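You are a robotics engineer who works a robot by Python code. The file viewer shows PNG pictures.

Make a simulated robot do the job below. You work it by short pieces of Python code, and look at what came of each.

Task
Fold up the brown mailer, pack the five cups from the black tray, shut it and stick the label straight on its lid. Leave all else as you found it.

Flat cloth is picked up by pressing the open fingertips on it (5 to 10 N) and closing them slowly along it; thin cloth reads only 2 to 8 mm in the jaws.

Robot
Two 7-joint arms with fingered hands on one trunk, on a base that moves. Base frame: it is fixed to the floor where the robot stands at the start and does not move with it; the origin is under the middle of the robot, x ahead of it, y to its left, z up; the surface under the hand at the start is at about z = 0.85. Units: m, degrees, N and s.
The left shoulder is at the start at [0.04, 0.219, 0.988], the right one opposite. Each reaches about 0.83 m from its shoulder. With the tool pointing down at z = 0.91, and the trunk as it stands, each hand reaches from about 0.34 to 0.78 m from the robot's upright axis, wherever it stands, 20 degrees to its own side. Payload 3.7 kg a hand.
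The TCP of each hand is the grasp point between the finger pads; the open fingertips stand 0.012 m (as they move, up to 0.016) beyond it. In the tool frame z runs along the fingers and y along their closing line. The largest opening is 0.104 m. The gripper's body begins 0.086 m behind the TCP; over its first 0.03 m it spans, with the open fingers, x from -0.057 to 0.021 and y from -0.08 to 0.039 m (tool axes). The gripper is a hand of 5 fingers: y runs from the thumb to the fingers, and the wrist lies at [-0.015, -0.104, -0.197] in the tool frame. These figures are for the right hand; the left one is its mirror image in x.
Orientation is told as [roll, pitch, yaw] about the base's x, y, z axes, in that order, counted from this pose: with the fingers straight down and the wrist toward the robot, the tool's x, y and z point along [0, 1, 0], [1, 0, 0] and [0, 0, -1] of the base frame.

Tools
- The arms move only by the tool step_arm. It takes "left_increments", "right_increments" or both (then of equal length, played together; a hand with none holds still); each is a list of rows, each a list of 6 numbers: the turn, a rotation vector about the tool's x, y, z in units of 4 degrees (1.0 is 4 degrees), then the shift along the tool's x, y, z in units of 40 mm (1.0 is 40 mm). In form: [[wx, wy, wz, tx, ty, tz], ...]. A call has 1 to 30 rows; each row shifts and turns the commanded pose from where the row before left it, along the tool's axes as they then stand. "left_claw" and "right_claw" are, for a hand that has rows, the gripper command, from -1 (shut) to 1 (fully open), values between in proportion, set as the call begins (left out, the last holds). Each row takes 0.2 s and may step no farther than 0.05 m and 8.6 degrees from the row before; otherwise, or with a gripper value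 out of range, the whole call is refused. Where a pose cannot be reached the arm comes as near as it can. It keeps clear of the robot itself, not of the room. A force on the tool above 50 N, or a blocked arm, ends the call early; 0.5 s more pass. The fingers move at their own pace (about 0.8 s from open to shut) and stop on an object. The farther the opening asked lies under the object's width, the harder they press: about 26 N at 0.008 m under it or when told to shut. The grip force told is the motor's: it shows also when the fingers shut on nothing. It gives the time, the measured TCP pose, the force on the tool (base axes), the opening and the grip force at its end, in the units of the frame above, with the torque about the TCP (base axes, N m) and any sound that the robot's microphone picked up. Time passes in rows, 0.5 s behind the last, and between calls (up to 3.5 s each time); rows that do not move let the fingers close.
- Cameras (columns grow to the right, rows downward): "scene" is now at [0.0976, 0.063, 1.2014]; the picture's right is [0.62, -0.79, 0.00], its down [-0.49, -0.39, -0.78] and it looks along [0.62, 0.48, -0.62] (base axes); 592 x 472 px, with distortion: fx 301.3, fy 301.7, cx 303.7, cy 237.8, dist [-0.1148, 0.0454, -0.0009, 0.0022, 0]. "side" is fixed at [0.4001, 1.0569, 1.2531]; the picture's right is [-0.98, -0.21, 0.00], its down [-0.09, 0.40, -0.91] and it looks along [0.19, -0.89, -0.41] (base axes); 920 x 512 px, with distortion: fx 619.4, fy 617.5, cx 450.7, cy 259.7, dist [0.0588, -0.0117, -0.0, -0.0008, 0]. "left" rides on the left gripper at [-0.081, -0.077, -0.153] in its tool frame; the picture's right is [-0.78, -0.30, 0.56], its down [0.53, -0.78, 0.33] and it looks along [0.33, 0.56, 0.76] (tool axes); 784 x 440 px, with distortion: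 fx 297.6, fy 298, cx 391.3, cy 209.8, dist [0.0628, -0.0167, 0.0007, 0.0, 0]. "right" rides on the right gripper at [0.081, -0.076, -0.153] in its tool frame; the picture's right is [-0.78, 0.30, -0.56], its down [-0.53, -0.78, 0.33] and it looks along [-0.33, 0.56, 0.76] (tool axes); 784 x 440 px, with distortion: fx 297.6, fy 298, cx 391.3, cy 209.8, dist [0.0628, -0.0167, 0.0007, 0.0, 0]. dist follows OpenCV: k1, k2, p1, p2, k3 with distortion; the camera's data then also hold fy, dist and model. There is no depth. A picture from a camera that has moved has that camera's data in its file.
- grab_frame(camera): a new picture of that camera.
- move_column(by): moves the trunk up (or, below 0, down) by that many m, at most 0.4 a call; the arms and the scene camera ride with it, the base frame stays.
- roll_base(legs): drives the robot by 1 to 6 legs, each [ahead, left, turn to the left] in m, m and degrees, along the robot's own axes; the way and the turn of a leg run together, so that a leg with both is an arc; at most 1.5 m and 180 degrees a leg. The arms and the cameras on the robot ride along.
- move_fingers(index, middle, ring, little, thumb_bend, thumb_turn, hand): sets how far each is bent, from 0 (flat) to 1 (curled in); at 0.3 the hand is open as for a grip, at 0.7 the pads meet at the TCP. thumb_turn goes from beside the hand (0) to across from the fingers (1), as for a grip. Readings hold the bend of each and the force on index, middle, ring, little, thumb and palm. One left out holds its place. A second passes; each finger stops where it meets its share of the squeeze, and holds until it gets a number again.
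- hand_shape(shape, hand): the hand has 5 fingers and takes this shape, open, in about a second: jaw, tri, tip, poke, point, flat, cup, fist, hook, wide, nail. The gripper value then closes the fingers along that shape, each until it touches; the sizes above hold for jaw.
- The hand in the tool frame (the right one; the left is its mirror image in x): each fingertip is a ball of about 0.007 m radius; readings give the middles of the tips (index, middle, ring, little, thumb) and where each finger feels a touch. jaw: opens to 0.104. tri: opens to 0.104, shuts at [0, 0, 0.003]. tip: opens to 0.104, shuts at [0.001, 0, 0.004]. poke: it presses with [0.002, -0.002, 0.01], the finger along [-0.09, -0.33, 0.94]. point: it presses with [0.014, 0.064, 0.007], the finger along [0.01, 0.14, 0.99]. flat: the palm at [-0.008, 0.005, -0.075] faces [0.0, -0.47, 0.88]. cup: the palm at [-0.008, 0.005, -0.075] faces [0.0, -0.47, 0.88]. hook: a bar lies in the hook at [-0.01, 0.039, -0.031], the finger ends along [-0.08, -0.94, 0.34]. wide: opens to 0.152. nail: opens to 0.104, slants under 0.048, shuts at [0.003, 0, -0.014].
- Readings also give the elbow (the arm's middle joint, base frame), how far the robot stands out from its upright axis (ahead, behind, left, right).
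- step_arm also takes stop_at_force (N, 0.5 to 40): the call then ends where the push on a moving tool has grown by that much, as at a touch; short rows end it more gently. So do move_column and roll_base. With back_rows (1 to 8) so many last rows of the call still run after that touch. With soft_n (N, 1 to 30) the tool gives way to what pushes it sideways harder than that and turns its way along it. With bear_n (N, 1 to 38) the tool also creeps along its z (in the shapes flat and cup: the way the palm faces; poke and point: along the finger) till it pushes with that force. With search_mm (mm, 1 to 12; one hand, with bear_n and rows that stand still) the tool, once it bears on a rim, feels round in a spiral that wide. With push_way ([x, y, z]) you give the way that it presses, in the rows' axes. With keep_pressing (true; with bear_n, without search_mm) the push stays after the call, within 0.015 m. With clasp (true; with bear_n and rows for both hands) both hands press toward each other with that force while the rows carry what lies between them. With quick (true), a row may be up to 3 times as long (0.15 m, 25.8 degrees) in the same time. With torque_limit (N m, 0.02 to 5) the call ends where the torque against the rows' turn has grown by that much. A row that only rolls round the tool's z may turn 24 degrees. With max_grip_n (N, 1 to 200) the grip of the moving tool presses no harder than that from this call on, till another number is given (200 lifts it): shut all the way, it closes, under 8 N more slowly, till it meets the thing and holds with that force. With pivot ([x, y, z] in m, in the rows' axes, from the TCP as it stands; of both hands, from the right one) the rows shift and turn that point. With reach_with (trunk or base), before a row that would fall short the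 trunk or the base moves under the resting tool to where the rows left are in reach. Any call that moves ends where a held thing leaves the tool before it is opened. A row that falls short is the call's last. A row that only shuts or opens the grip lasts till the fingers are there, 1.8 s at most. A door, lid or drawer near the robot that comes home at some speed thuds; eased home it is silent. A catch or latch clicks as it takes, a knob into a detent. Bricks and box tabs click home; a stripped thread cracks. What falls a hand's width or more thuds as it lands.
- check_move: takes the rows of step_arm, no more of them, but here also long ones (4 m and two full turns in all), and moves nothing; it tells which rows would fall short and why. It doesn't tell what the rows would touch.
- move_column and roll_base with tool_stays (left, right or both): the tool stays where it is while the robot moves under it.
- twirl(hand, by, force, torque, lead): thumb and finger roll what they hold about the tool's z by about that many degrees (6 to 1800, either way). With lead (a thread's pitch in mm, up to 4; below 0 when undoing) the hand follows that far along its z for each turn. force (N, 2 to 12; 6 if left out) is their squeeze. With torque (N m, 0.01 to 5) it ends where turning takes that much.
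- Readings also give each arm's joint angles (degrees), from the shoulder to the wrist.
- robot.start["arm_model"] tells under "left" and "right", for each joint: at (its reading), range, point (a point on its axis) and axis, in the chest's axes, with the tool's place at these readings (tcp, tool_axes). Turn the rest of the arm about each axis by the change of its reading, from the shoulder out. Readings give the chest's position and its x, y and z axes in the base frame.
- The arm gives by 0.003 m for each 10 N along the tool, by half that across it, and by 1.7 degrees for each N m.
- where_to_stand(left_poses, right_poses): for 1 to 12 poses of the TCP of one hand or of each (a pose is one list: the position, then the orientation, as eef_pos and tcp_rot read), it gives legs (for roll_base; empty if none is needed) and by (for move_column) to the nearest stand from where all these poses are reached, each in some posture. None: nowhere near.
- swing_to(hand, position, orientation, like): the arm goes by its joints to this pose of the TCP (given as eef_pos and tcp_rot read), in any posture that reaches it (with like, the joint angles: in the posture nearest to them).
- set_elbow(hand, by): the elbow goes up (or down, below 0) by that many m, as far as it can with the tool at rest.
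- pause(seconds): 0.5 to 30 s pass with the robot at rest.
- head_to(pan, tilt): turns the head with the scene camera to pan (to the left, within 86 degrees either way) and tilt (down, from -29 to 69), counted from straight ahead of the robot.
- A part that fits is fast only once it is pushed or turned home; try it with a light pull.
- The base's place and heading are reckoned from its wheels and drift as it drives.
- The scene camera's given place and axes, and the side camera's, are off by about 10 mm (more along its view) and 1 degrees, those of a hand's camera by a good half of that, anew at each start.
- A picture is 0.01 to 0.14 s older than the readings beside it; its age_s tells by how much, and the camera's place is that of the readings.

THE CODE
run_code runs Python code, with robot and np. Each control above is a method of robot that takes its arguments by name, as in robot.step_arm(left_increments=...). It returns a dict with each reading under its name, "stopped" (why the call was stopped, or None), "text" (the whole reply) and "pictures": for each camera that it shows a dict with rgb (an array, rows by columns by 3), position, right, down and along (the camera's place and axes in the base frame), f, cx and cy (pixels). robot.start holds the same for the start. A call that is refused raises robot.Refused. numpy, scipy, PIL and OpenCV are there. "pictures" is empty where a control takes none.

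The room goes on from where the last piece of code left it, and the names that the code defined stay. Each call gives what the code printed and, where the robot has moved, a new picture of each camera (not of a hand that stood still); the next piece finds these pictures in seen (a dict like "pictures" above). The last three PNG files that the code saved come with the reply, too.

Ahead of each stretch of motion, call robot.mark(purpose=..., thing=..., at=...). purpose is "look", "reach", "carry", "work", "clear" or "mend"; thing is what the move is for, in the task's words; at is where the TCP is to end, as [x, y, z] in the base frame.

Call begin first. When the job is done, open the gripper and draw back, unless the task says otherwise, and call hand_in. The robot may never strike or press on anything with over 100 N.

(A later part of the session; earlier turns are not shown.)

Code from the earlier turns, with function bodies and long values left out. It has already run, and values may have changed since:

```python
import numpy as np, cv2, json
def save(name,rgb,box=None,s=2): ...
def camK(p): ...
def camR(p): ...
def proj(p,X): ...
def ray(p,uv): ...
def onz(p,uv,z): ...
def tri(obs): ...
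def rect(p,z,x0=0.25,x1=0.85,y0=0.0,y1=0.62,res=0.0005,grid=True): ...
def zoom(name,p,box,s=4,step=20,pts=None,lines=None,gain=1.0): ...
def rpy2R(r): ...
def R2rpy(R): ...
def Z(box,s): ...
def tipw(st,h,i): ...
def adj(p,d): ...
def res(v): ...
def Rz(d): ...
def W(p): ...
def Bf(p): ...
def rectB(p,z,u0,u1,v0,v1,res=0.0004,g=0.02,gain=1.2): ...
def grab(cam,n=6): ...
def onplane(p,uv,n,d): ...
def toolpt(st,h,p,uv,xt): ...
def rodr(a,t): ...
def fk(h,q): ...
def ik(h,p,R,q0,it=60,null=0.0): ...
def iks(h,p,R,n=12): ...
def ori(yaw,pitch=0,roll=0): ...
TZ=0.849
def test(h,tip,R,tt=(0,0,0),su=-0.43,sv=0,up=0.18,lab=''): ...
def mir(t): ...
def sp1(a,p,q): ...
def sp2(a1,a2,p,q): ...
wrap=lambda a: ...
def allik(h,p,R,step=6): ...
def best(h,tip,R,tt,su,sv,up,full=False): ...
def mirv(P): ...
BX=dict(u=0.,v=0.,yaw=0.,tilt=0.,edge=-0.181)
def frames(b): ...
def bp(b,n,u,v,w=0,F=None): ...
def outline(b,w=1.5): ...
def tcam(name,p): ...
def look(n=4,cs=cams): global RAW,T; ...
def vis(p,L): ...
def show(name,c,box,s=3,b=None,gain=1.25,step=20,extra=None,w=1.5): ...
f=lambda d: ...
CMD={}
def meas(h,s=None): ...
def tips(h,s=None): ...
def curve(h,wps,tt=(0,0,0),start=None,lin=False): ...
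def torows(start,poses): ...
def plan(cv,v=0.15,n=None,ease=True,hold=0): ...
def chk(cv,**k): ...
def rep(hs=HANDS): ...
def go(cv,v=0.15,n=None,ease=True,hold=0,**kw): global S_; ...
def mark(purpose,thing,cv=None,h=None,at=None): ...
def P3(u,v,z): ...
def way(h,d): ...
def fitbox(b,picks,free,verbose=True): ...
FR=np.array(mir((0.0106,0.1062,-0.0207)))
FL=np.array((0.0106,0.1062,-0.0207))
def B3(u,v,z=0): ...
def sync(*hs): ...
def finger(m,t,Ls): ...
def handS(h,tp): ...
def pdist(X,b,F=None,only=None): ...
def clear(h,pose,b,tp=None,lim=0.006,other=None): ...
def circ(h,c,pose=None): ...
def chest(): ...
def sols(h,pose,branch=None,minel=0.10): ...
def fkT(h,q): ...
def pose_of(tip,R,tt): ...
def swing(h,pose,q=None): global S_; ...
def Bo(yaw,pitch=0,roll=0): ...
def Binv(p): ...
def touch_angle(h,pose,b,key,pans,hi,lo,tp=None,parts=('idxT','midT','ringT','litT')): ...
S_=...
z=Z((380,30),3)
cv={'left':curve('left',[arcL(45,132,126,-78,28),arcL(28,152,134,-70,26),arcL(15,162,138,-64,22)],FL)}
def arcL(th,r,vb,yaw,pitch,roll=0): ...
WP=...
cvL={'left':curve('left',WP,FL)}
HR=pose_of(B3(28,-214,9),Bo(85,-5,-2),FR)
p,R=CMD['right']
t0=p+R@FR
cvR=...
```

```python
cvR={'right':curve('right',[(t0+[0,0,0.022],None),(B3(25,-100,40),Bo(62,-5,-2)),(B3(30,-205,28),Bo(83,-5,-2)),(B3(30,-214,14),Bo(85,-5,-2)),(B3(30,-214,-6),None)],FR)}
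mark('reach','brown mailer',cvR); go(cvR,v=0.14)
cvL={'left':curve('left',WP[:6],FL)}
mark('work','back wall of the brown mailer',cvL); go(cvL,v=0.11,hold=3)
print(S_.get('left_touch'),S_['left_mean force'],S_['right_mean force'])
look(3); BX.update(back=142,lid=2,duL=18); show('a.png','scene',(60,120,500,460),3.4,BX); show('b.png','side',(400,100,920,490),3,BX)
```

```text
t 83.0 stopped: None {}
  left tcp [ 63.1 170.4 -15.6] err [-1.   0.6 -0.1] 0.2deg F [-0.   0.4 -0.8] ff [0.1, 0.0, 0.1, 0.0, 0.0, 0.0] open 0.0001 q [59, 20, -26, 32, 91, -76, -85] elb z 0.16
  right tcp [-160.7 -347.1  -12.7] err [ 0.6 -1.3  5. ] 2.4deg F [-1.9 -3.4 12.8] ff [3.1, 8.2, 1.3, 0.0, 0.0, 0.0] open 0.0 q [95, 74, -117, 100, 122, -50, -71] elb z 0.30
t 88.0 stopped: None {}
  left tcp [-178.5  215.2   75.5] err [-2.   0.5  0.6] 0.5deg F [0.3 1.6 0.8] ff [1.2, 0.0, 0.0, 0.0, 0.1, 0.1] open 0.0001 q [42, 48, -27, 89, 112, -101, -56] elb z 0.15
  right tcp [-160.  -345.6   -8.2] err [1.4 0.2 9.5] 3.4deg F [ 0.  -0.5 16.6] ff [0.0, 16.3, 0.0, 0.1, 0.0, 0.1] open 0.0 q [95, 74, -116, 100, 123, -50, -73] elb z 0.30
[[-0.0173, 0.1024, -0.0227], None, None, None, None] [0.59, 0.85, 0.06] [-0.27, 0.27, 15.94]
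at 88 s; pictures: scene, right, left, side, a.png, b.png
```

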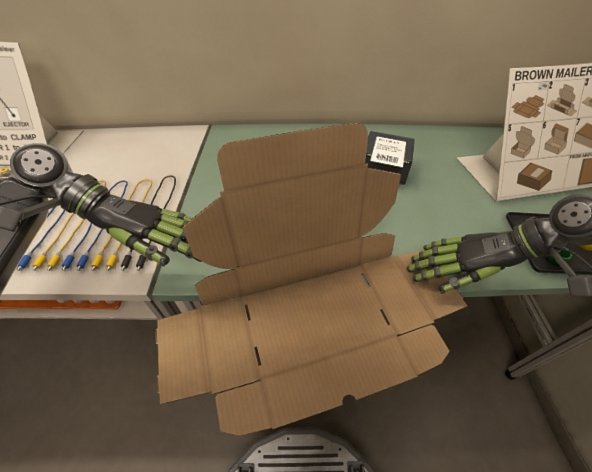

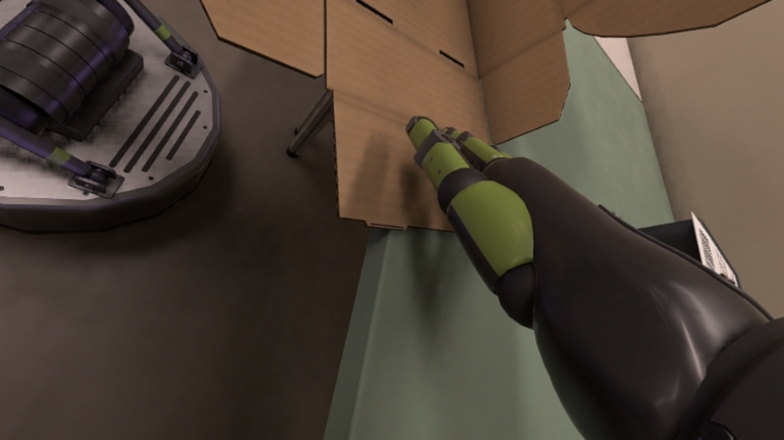

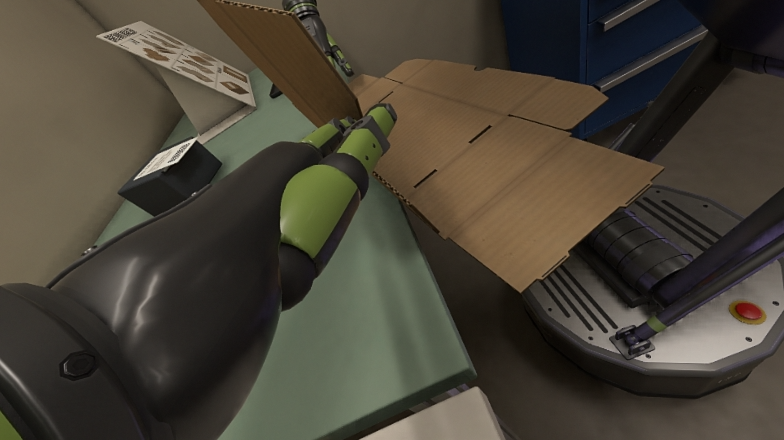

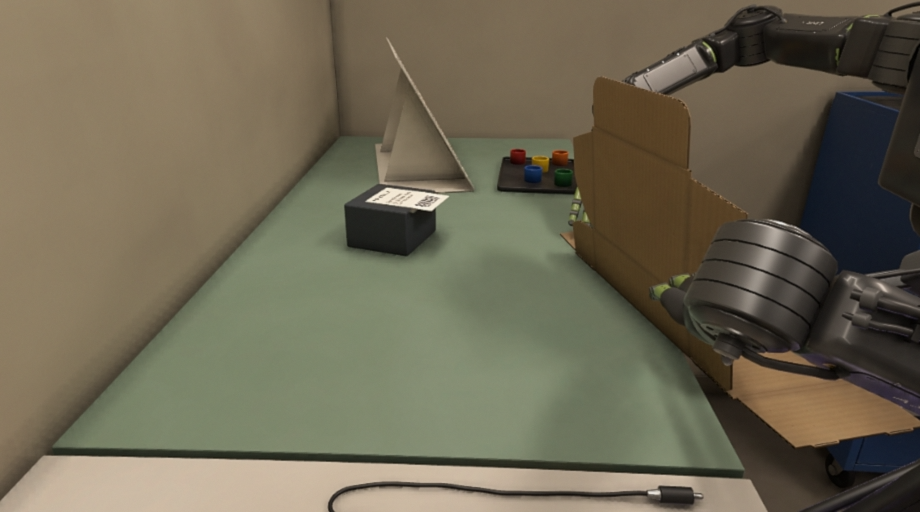

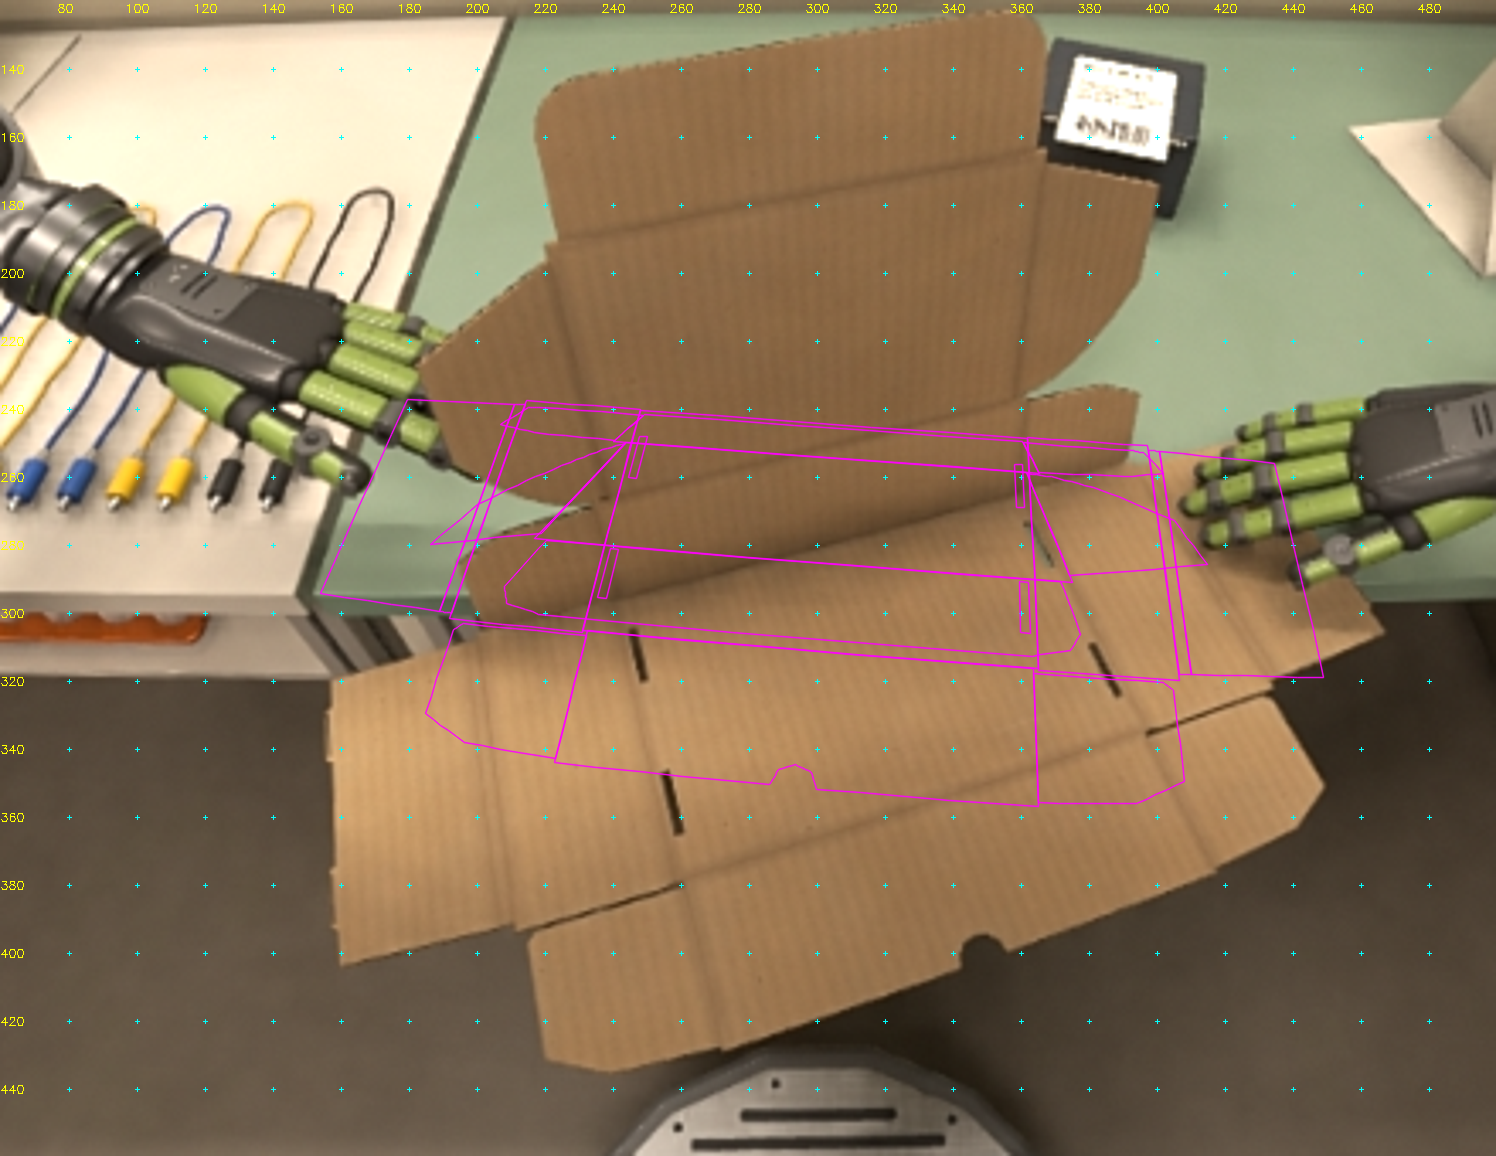

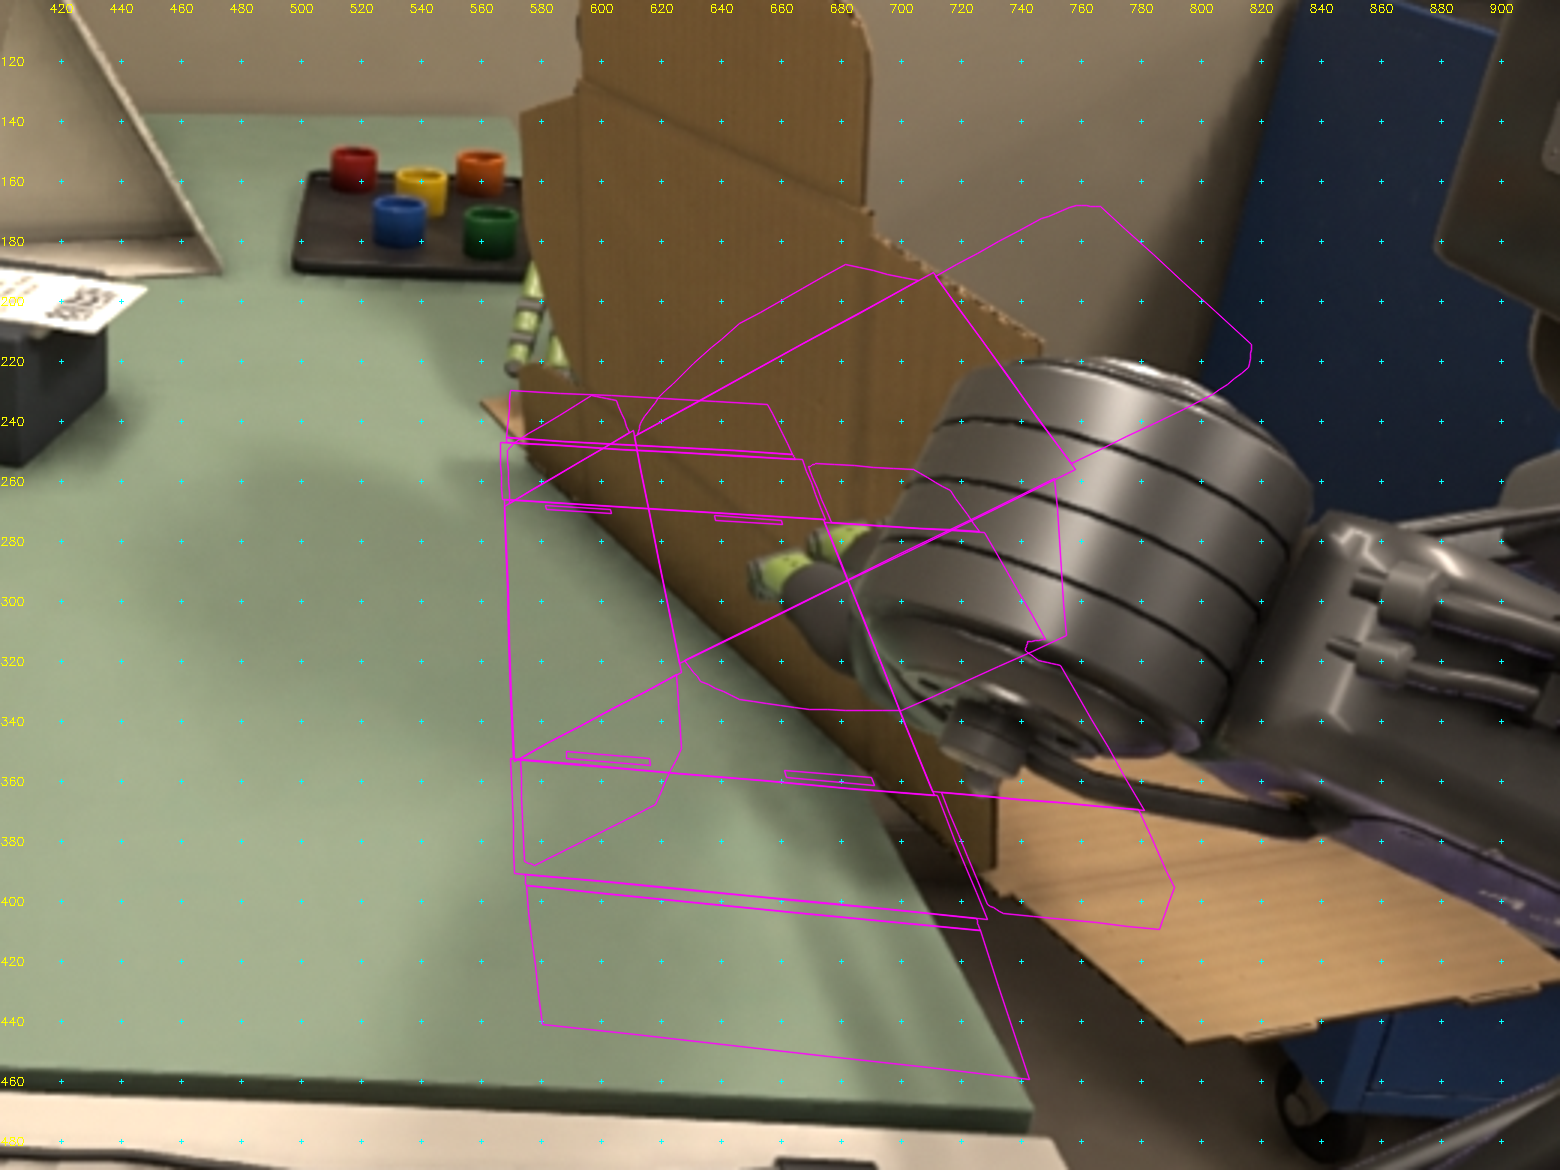

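```python
z3=Z((60,120),3.4)
BX.update(u=-0.22,v=-0.05,yaw=19,back=98,lid=2,duL=14)
fitbox(BX,[('scene','inR',-71.3,-272.6,1.5,z3(1385,631)),('scene','feR',-132.4,-190.5,1.5,z3(1325,786)),('scene','feL',-132.4,190.5,1.5,z3(546,1059)),('scene','inL',-71.3,272.6,1.5,z3(341,965)),('scene','inL',71.3,272.6,1.5,z3(332,681)),
('scene','base',40.8,114.6,1.5,z3(638,655)),('scene','base',-40.8,114.6,1.5,z3(673,802)),('scene','base',-40.8,-114.6,1.5,z3(1105,670)),('scene','duL',272,175,0,z3(420,364)),('scene','duR',272,-175,0,z3(1157,183)),('scene','lid',302,111,0,z3(546,245)),('scene','beR',132.3,-191,0,z3(1139,394))],['u','v','yaw','back','lid','duL'])
print('R',np.round(Binv(tips('right')),1).tolist(),tips('right')[1]); print('L',np.round(Binv(tips('left')),1).tolist())
PIV=tips('right')[1].copy(); PIV[2]=0
def spun(b,yaw):
    c=dict(b); q=PIV+Rz(yaw-b['yaw'])@(np.array([b['u'],b['v'],0])-PIV); c.update(u=q[0],v=q[1],yaw=yaw); return c
for y in(BX['yaw'],8,0,-3):
    c=spun(BX,y); print(round(y,1),round(c['u'],4),round(c['v'],4),np.round(bp(c,'inL',-72.5,235)-[0,0,TZ],3))
show('a.png','side',(400,50,920,490),3,BX); show('b.png','left',(200,0,784,440),2.6,BX)
```

```text
{'u': -0.2252, 'v': -0.0521, 'yaw': 16.9854, 'back': 78.3988, 'lid': 4.0439, 'duL': 20.2463} [ 0.1  0.7 -0.   0.   0.2 -0.3  0.5 -0.   0.5 -0.2  0.4 -0.1  0.2  0.1
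 -0.1  0.  -1.4  0.7  0.1 -0.2 -0.8 -0.5  0.  -0.2]
R [[10.1, -207.7, 14.2], [34.7, -209.8, 7.1], [50.5, -228.2, 14.8], [59.4, -256.1, 28.0], [-34.2, -227.1, 34.9]] [-0.13066113 -0.24254355  0.85614442]
L [[88.0, 161.5, 123.3], [103.8, 143.2, 116.9], [129.0, 144.3, 113.4], [159.8, 158.3, 116.3], [83.2, 211.1, 142.7]]
17.0 -0.2252 -0.0521 [-0.363  0.151  0.001]
8 -0.1943 -0.0397 [-0.299  0.183  0.001]
0 -0.1654 -0.0328 [-0.238  0.202  0.001]
-3 -0.1544 -0.0312 [-0.214  0.207  0.001]
at 88 s; pictures: a.png, b.png
```

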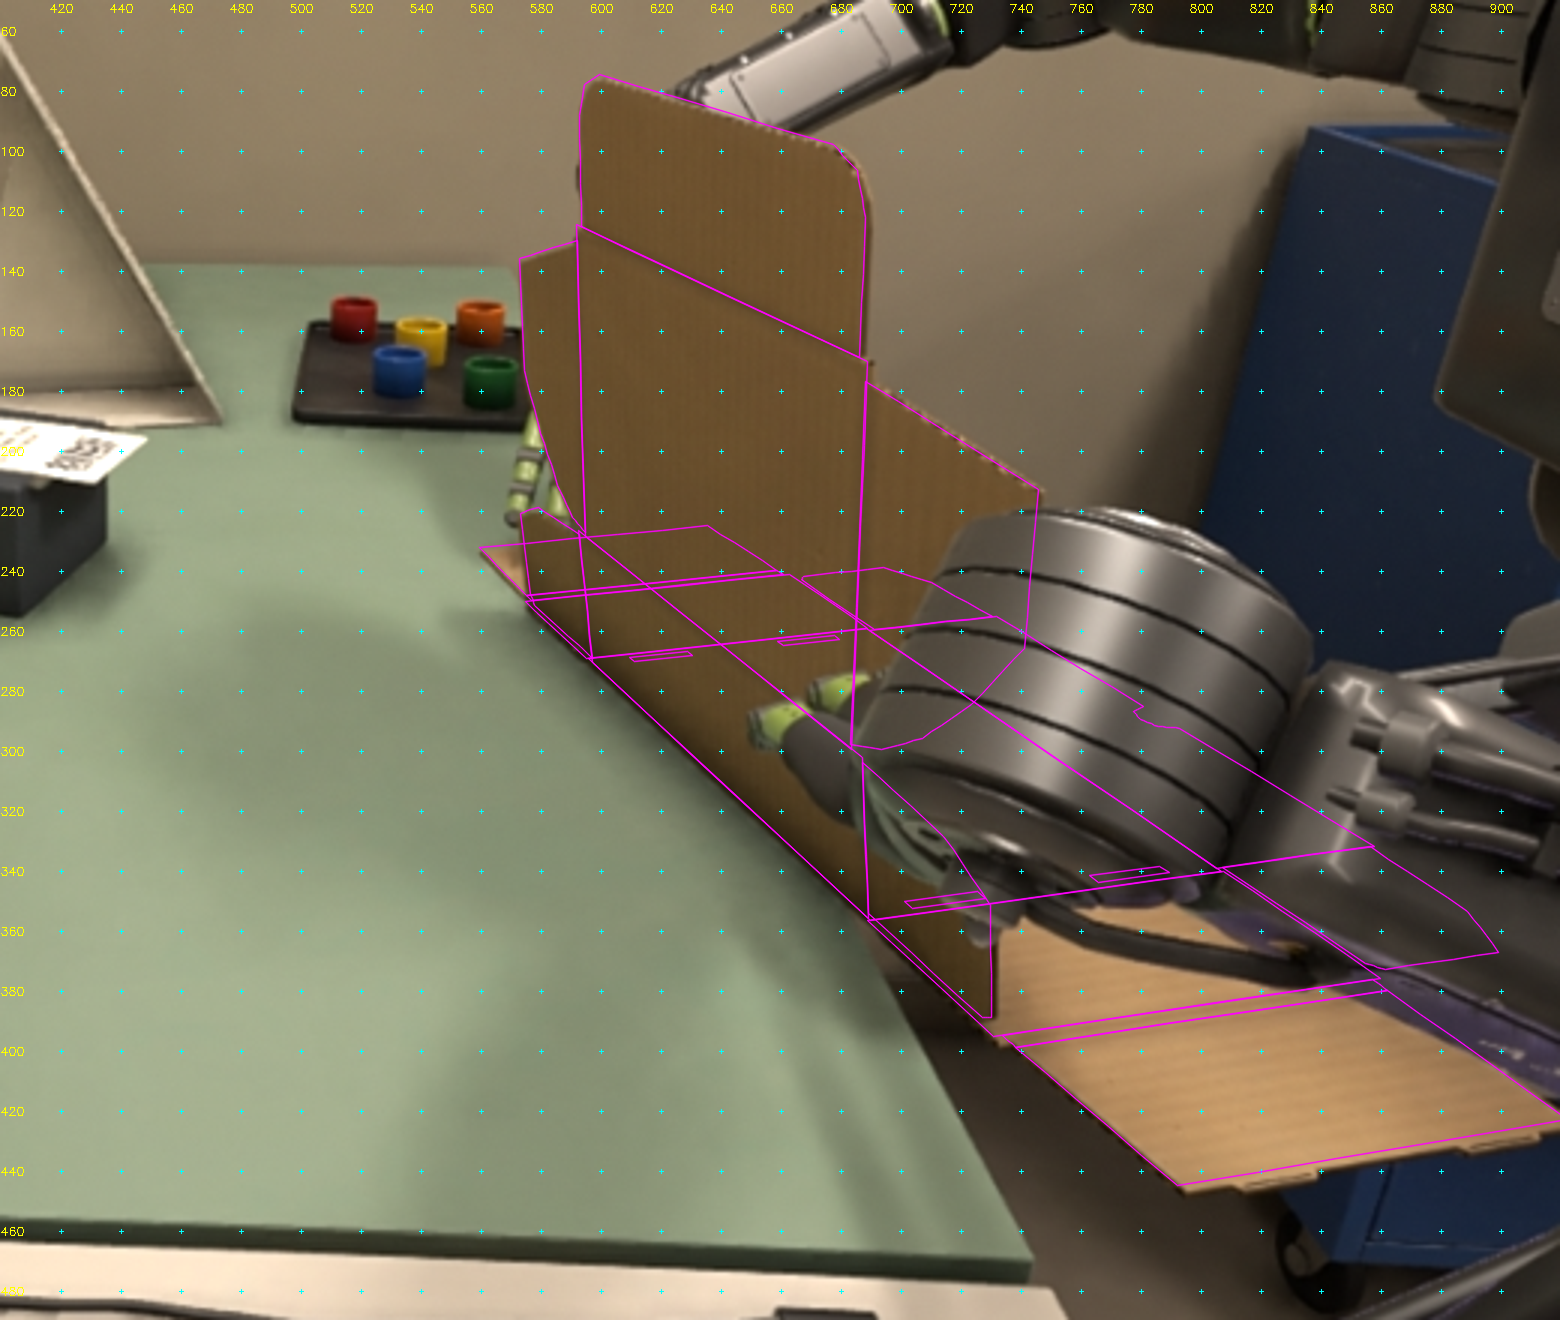

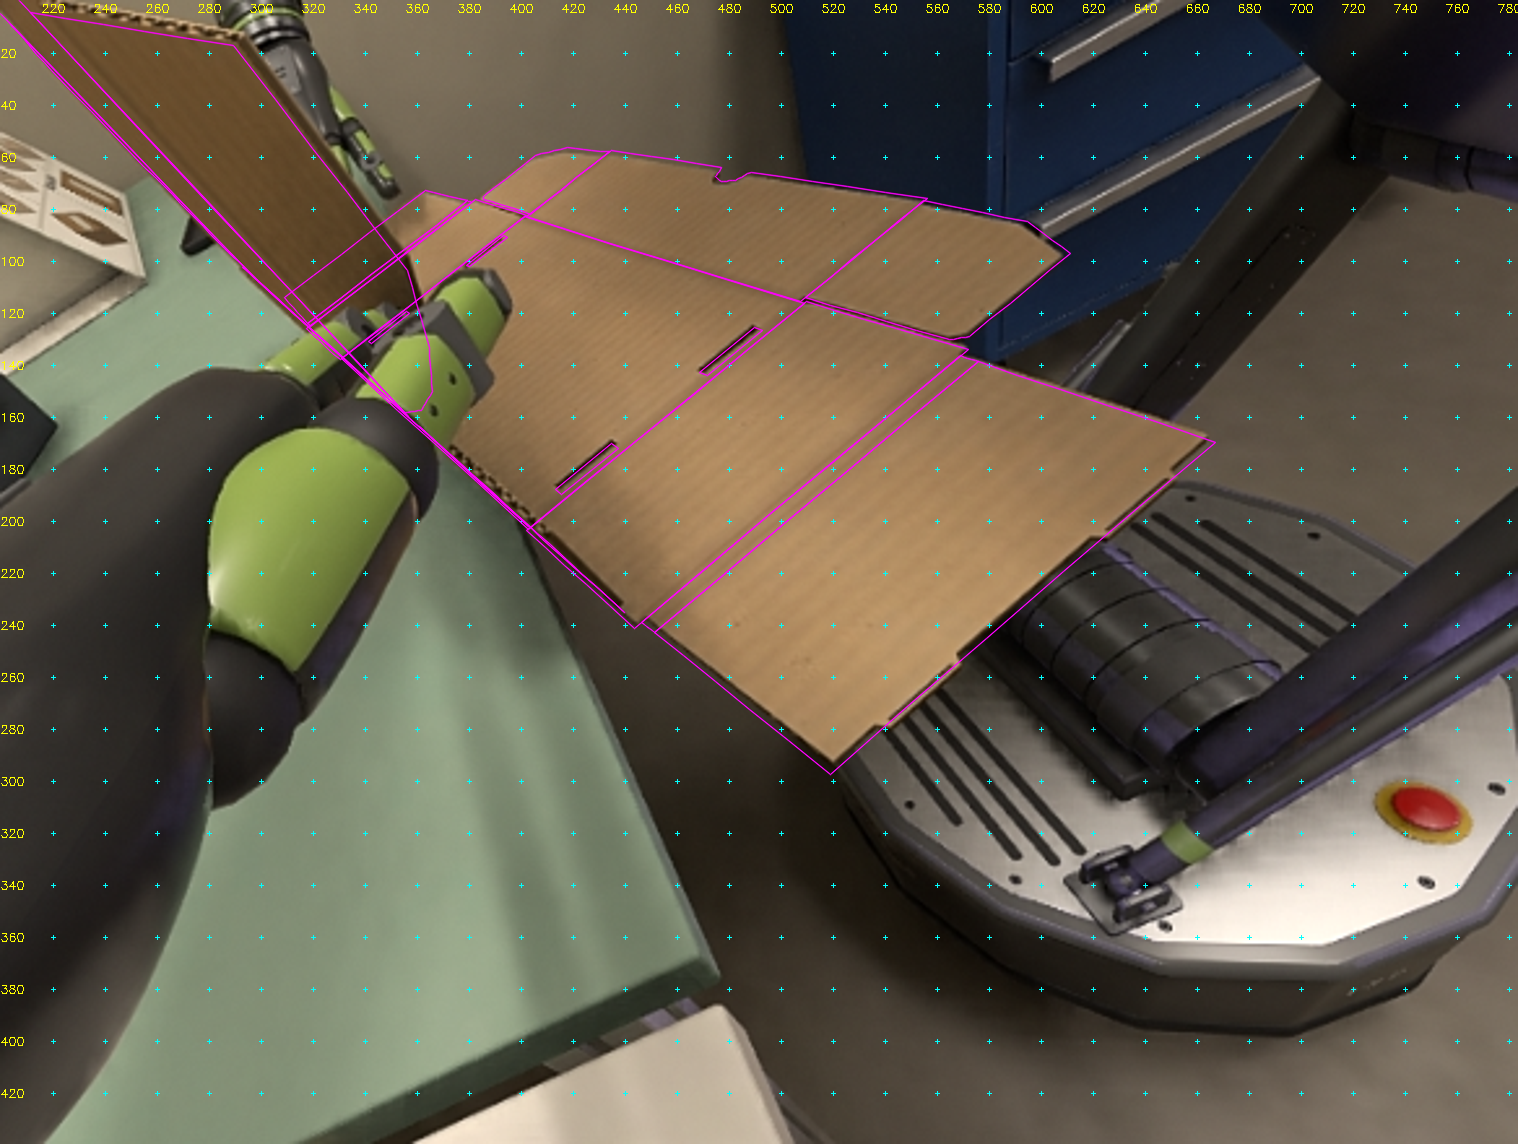

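```python
def onb(b,u,v,z): return Rz(b['yaw'])@np.array([u,v,0])*1e-3+np.array([b['u'],b['v'],TZ+z*1e-3])
Rp=ori(-118,-35)
cvA={'left':curve('left',[arcL(58,130,140,-105,20),arcL(38,145,142,-95,20),arcL(26,150,150,-92,18),(B3(200,215,70),Bo(-92,12))],FL)}
r=chk(cvA,v=0.1); st1=cvA['left'][0](1)
cvB={'left':curve('left',[(B3(100,250,85),ori(-90,-5)),(B3(-70,248,55),ori(-112,-30)),(B3(-104,240,20),Rp),(B3(-106,240,-14),Rp)],FL,start=st1)}
b=dict(BX,back=35)
for s in np.linspace(0,1,7): pose=cvB['left'][0](s); print(round(s,2),clear('left',pose,b,lim=0.012),[round(x[0]) for x in sols('left',pose,False)[:1]])
RW=torows(CMD['left'],[cvA['left'][0](s) for s in np.linspace(.1,1,8)]+[cvB['left'][0](s) for s in np.linspace(.08,1,14)])
print(robot.check_move(left_increments=RW)['text'][:600])
for d in(-100,-97,-94,-91): print(d,clear('left',pose_of(B3(d,240,-14),Rp,FL),b))
```

```text
rows 11 every row is in reach
left fingertips at the last pose, as now bent (base frame): [[0.309, 0.538, 0.92], [0.334, 0.537, 0.917], [0.351, 0.555, 0.92], [0.361, 0.586, 0.929], [0.266, 0.566, 0.934]]
0.0 {} [44]
0.17 {} [42]
0.33 {} [37]
0.5 {} [22]
0.67 {} [7]
0.83 {} []
1.0 {'ring/inL': 9, 'ringT/inL': 5, 'litT/inL': 8} []
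left hand would fall short: row 19, 20, 21 (row 19: joint 4 at its end (1 is at the shoulder); short by 0.012 m and 2.0 degrees; the last pose is in reach with the trunk moved by -0.2 m; with reach_with the robot looks for a place from which the rows are in reach)
left fingertips at the last pose, as now bent (base frame): [[0.029, 0.441, 0.842], [0.048, 0.429, 0.833], [0.071, 0.426, 0.842], [0.095, 0.428, 0.865], [0.008, 0.468, 0.884]]
-100 {'ring/inL': 4, 'ringT/inL': -1}
-97 {'ring/inL': 3, 'ringT/inL': -4}
-94 {'ring/inL': 2, 'ringT/inL': -7}
-91 {'ring/inL': 1, 'ringT/inL': -8}
at 88 s; pictures: scene, side
```

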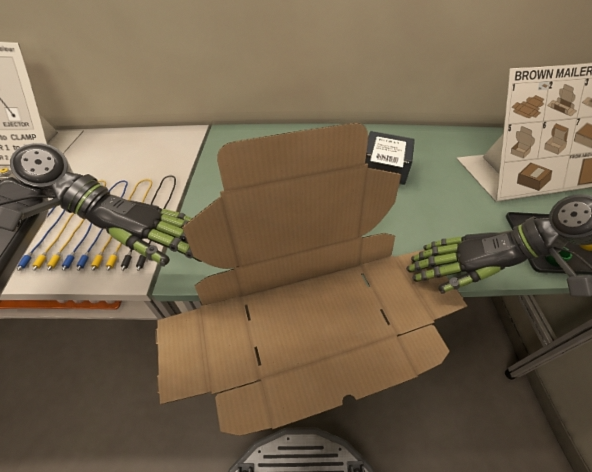

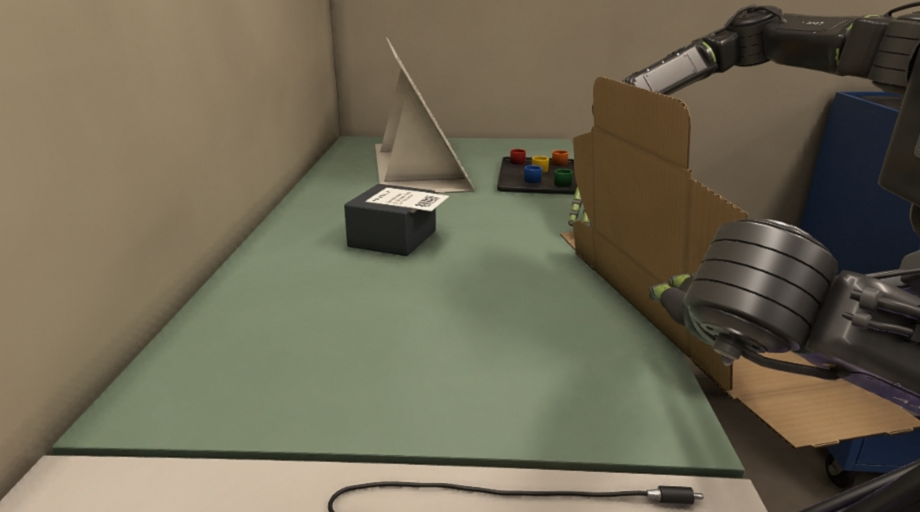

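```python
Rp=ori(-102,-14)
for d in(-104,-100,-96): print(d,clear('left',pose_of(B3(d,226,-17),Rp,FL),b,lim=0.01),[round(x[0]) for x in sols('left',pose_of(B3(d,226,-17),Rp,FL),False)[:1]])
cvB={'left':curve('left',[(B3(100,245,85),ori(-88,0)),(B3(-70,240,50),ori(-100,-12)),(B3(-108,230,18),Rp),(B3(-110,226,-17),Rp)],FL,start=st1)}
for s in np.linspace(0,1,9): pose=cvB['left'][0](s); print(round(s,2),clear('left',pose,b,lim=0.008),[round(x[0]) for x in sols('left',pose,False)[:1]])
WPp=[(onb(spun(BX,y),-100,226,-17),Rp) for y in(15,10,5,1,-3)]
cvC={'left':curve('left',WPp,FL,start=cvB['left'][0](1))}
for y,(t,R) in zip((15,10,5,1,-3),WPp): print(y,clear('left',pose_of(t,R,FL),dict(spun(BX,y),back=35),lim=0.012))
RW=torows(CMD['left'],[cvA['left'][0](s) for s in np.linspace(.1,1,8)]+[cvB['left'][0](s) for s in np.linspace(.08,1,14)]+[cvC['left'][0](s) for s in np.linspace(.1,1,6)])
print(robot.check_move(left_increments=RW)['text'][:600])
```

```text
-104 {'ring/inL': -2, 'ringT/inL': -2, 'litT/inL': -3} [1]
-100 {'ring/inL': -5, 'ringT/inL': -5, 'litT/inL': -3} [1]
-96 {'ring/inL': -5, 'ringT/inL': -5, 'litT/inL': -3} [2]
0.0 {} [44]
0.12 {} [42]
0.25 {} [42]
0.38 {} [34]
0.5 {} [24]
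0.62 {} [14]
0.75 {} [6]
0.88 {} []
1.0 {'ring/inL': 3, 'ringT/inL': 3, 'litT/inL': -3} []
15 {'ring/inL': -5, 'ringT/inL': -5, 'litT/inL': -3}
10 {'ring/inL': -5, 'ringT/inL': -5, 'litT/inL': -3}
5 {'ring/inL': -4, 'ringT/inL': -4, 'litT/inL': -3}
1 {'ring/inL': -4, 'ringT/inL': -4, 'litT/inL': -3}
-3 {'ring/inL': -4, 'ringT/inL': -4, 'litT/inL': -3, 'litT/table': 8}
left hand would fall short: row 20, 21 (row 20: joint 4 at its end (1 is at the shoulder); short by 0.01 m and 1.0 degrees; another posture of the arm reaches the last pose; with reach_with the robot looks for a place from which the rows are in reach)
left fingertips at the last pose, as now bent (base frame): [[0.171, 0.514, 0.837], [0.192, 0.504, 0.83], [0.215, 0.51, 0.837], [0.238, 0.527, 0.855], [0.144, 0.547, 0.869]]
at 88 s; pictures: scene, side
```

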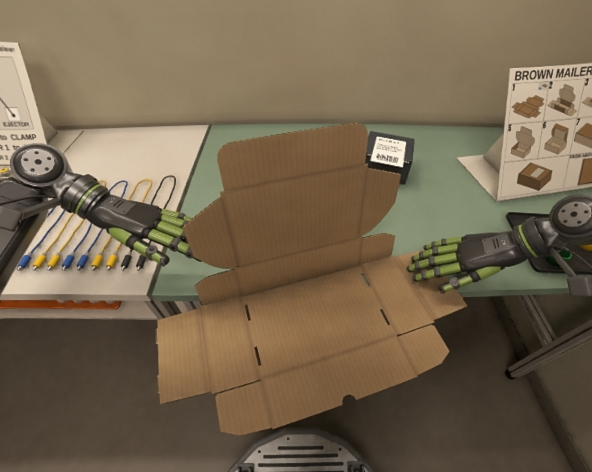

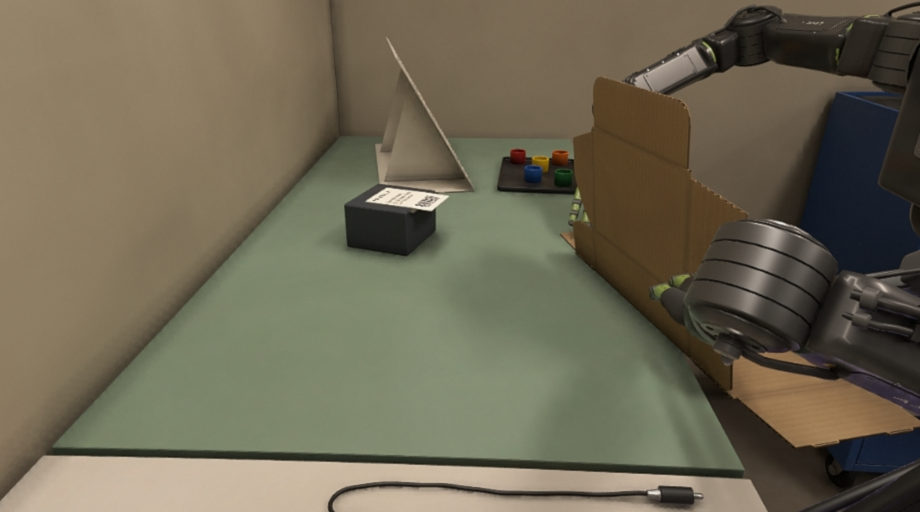

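```python
names=['sync','meas','tips','ori','Bo','P3','B3','Binv','curve','chk','go','mark','way','swing','pose_of','sols','fkT','torows','rep','clear','touch_angle','arcL','bp','spun','onb','look','show','zoom','Z','fitbox','proj','onz','tri','grab','circ','rectB','W','Bf']
look(4)
show('a.png','scene',(0,0,592,472),2,BX)
show('b.png','side',(300,100,920,512),2,BX)
show('c.png','right',(0,0,784,440),1.5,BX)
print(S_['text'])
```

```text
clock: 88.0
left_eef_pos: [0.2536, 0.5279, 0.9245]
left_tcp_rot: [-14.0, -13.8, -83.3]
left_ft_force: [0.1, 1.6, 0.8]
left_mean force: [0.59, 0.85, 0.06]
left_ft_torque: [-0.04, 0.04, 0.06]
left_opening: 0.0001
left_grip_force: 0.1
left_shape: flat
left_bend: [0.0, 0.0, 0.0, 0.0, 0.32, 0.0]
left_finger forces: [1.2, 0.0, 0.0, 0.0, 0.1, 0.1]
left_fingertips: [[-0.0127, 0.0963, -0.0232], [0.0098, 0.1065, -0.0194], [0.0329, 0.0967, -0.0239], [0.0547, 0.0748, -0.038], [-0.0399, 0.0569, -0.047]]
left_touch: [[-0.0173, 0.1024, -0.0227], -, -, -, -]
left_joint angles: [41.7, 48.4, -26.8, 89.1, 111.7, -101.0, -56.4]
left_elbow: [0.0224, 0.7043, 0.9955]
right_eef_pos: [0.3567, -0.0236, 0.8408]
right_tcp_rot: [-2.9, 1.7, 87.9]
right_ft_force: [0.1, -0.5, 16.6]
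right_mean force: [-0.27, 0.27, 15.94]
right_ft_torque: [1.68, -0.25, 0.05]
right_opening: 0.0
right_grip_force: 0.0
right_shape: flat
right_bend: [0.0, 0.01, 0.01, 0.0, 0.32, 0.0]
right_finger forces: [0.0, 16.3, 0.0, 0.1, 0.0, 0.1]
right_fingertips: [[0.012, 0.0963, -0.0259], [-0.0104, 0.1062, -0.018], [-0.0333, 0.097, -0.0242], [-0.0548, 0.0761, -0.0357], [0.0411, 0.0579, -0.047]]
right_touch: [-, [-0.0108, 0.1069, -0.0151], -, -, -]
right_joint angles: [95.3, 74.3, -116.0, 99.6, 122.9, -50.0, -72.6]
right_elbow: [0.1197, -0.2618, 1.1452]
left joints allow a turn about the tool's z of: [110.0, -240.0]
trunk travel left (down, up): [-0.384, 0.088]
robot x, y, heading: [-0.1017, 0.2283, 9.3]
stands out: [0.525, 0.356, 0.526, 0.586]
chest position: [-0.1048, 0.2303, 1.1448]
chest axes: [[0.987, 0.1609, -0.0002], [-0.1609, 0.987, -0.0007], [0.0, 0.0007, 1.0]]
head pan, tilt: [-0.1, 50.1]
at 88 s; pictures: a.png, b.png, c.png
```

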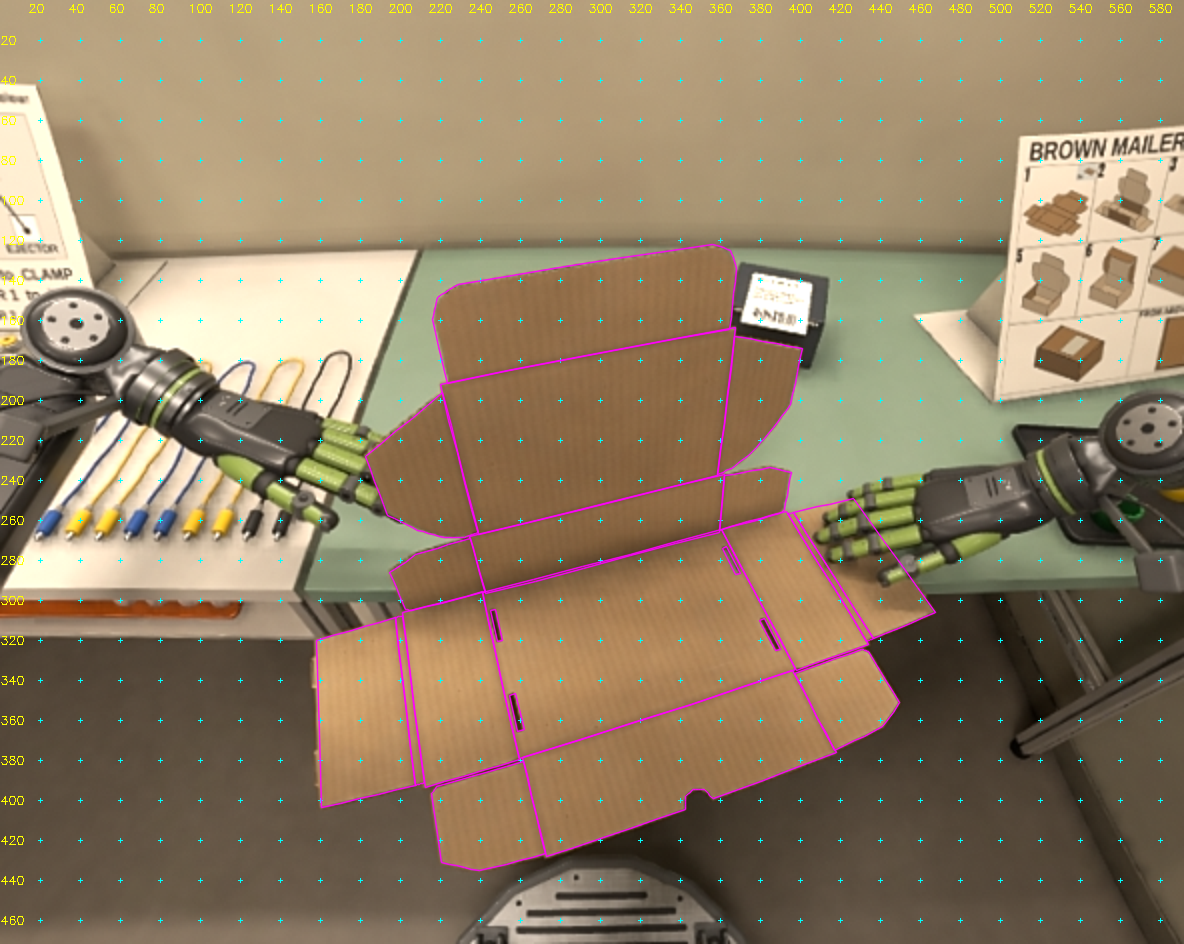

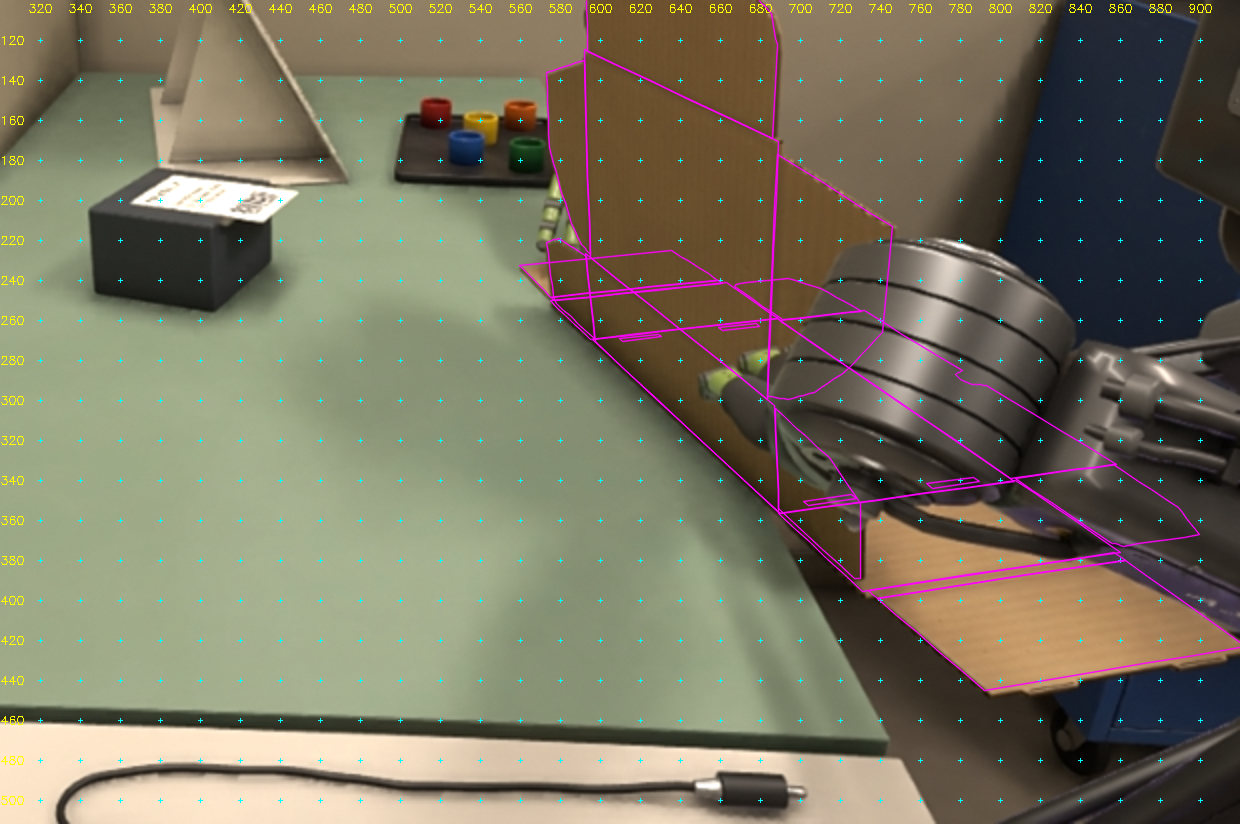

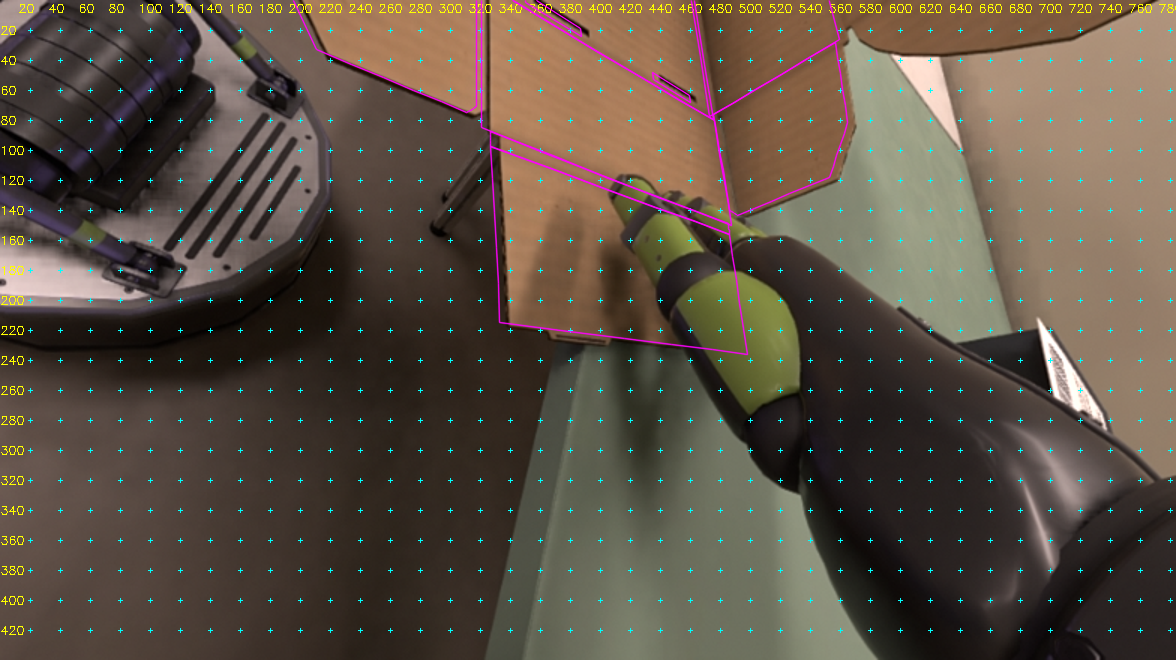

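```python
b2=dict(BX,back=35,lid=0,duL=14)
WPa=[arcL(58,130,140,-105,20),arcL(38,145,142,-95,20),arcL(26,150,150,-92,18),(B3(195,212,72),Bo(-92,12)),(B3(110,205,80),Bo(-86,6)),(B3(40,120,48),Bo(-78,0,0))]
cvA={'left':curve('left',WPa,FL)}
chk(cvA,v=0.12)
for s in np.linspace(0.4,1,13):
    pose=cvA['left'][0](s); print(round(s,2),np.round(Binv(pose[0]+pose[1]@FL)),clear('left',pose,b2,lim=0.012))
tpL=np.array(S_['left_fingertips'])
for yaw,pitch,roll in [(-75,0,0),(-75,-5,-5),(-75,-5,5),(-65,-5,0),(-70,0,-6)]:
    R=Bo(yaw,pitch,roll); pose=pose_of(B3(45,88,13),R,FL)
    print((yaw,pitch,roll),np.round(Binv(pose[0]+tpL@R.T)).tolist(),[ (round(m),np.round(q).astype(int).tolist()) for m,q,e in sols('left',pose,False)[:1]],clear('left',pose,b2,lim=0.008))
```

```text
rows 18 every row is in reach
left fingertips at the last pose, as now bent (base frame): [[0.207, 0.377, 0.899], [0.231, 0.382, 0.895], [0.243, 0.403, 0.9], [0.247, 0.434, 0.913], [0.161, 0.39, 0.922]]
0.4 [213. 164.  68.] {'idx/duL': 12, 'idxT/duL': 12}
0.45 [208. 190.  69.] {}
0.5 [199. 210.  71.] {}
0.55 [184. 214.  73.] {}
0.6 [162. 215.  76.] {}
0.65 [138. 213.  78.] {}
0.7 [117. 208.  80.] {}
0.75 [102. 201.  80.] {}
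0.8 [ 88. 191.  77.] {}
0.85 [ 74. 177.  72.] {}
0.9 [ 61. 161.  66.] {}
0.95 [ 49. 142.  58.] {}
1.0 [ 40. 120.  48.] {}
(-75, 0, 0) [[20.0, 92.0, 15.0], [44.0, 88.0, 12.0], [64.0, 103.0, 16.0], [79.0, 130.0, 30.0], [-17.0, 123.0, 39.0]] [(5, [107, 64, -138, 139, 46, -30, 35])] {'idxT/base': 5, 'midT/base': 1, 'ringT/base': 6}
(-75, -5, -5) [[20.0, 91.0, 18.0], [44.0, 88.0, 12.0], [64.0, 103.0, 15.0], [81.0, 129.0, 29.0], [-13.0, 121.0, 48.0]] [(8, [112, 61, -138, 136, 67, -31, 23])] {'midT/base': 1, 'ringT/base': 5}
(-75, -5, 5) [[20.0, 91.0, 14.0], [44.0, 88.0, 12.0], [64.0, 103.0, 19.0], [78.0, 128.0, 37.0], [-18.0, 120.0, 39.0]] [(2, [115, 55, -144, 142, 40, -36, 47])] {'idxT/base': 4, 'midT/base': 1}
(-65, -5, 0) [[20.0, 87.0, 16.0], [44.0, 87.0, 12.0], [61.0, 106.0, 17.0], [72.0, 134.0, 33.0], [-21.0, 109.0, 43.0]] [] {'idxT/base': 6, 'midT/base': 1, 'ringT/base': 7}
(-70, 0, -6) [[20.0, 89.0, 18.0], [44.0, 87.0, 12.0], [63.0, 105.0, 14.0], [77.0, 133.0, 26.0], [-16.0, 118.0, 44.0]] [(5, [107, 64, -138, 139, 49, -28, 40])] {'idxT/base': 8, 'midT/base': 1, 'ringT/base': 4}
at 88 s; pictures: scene, side
```

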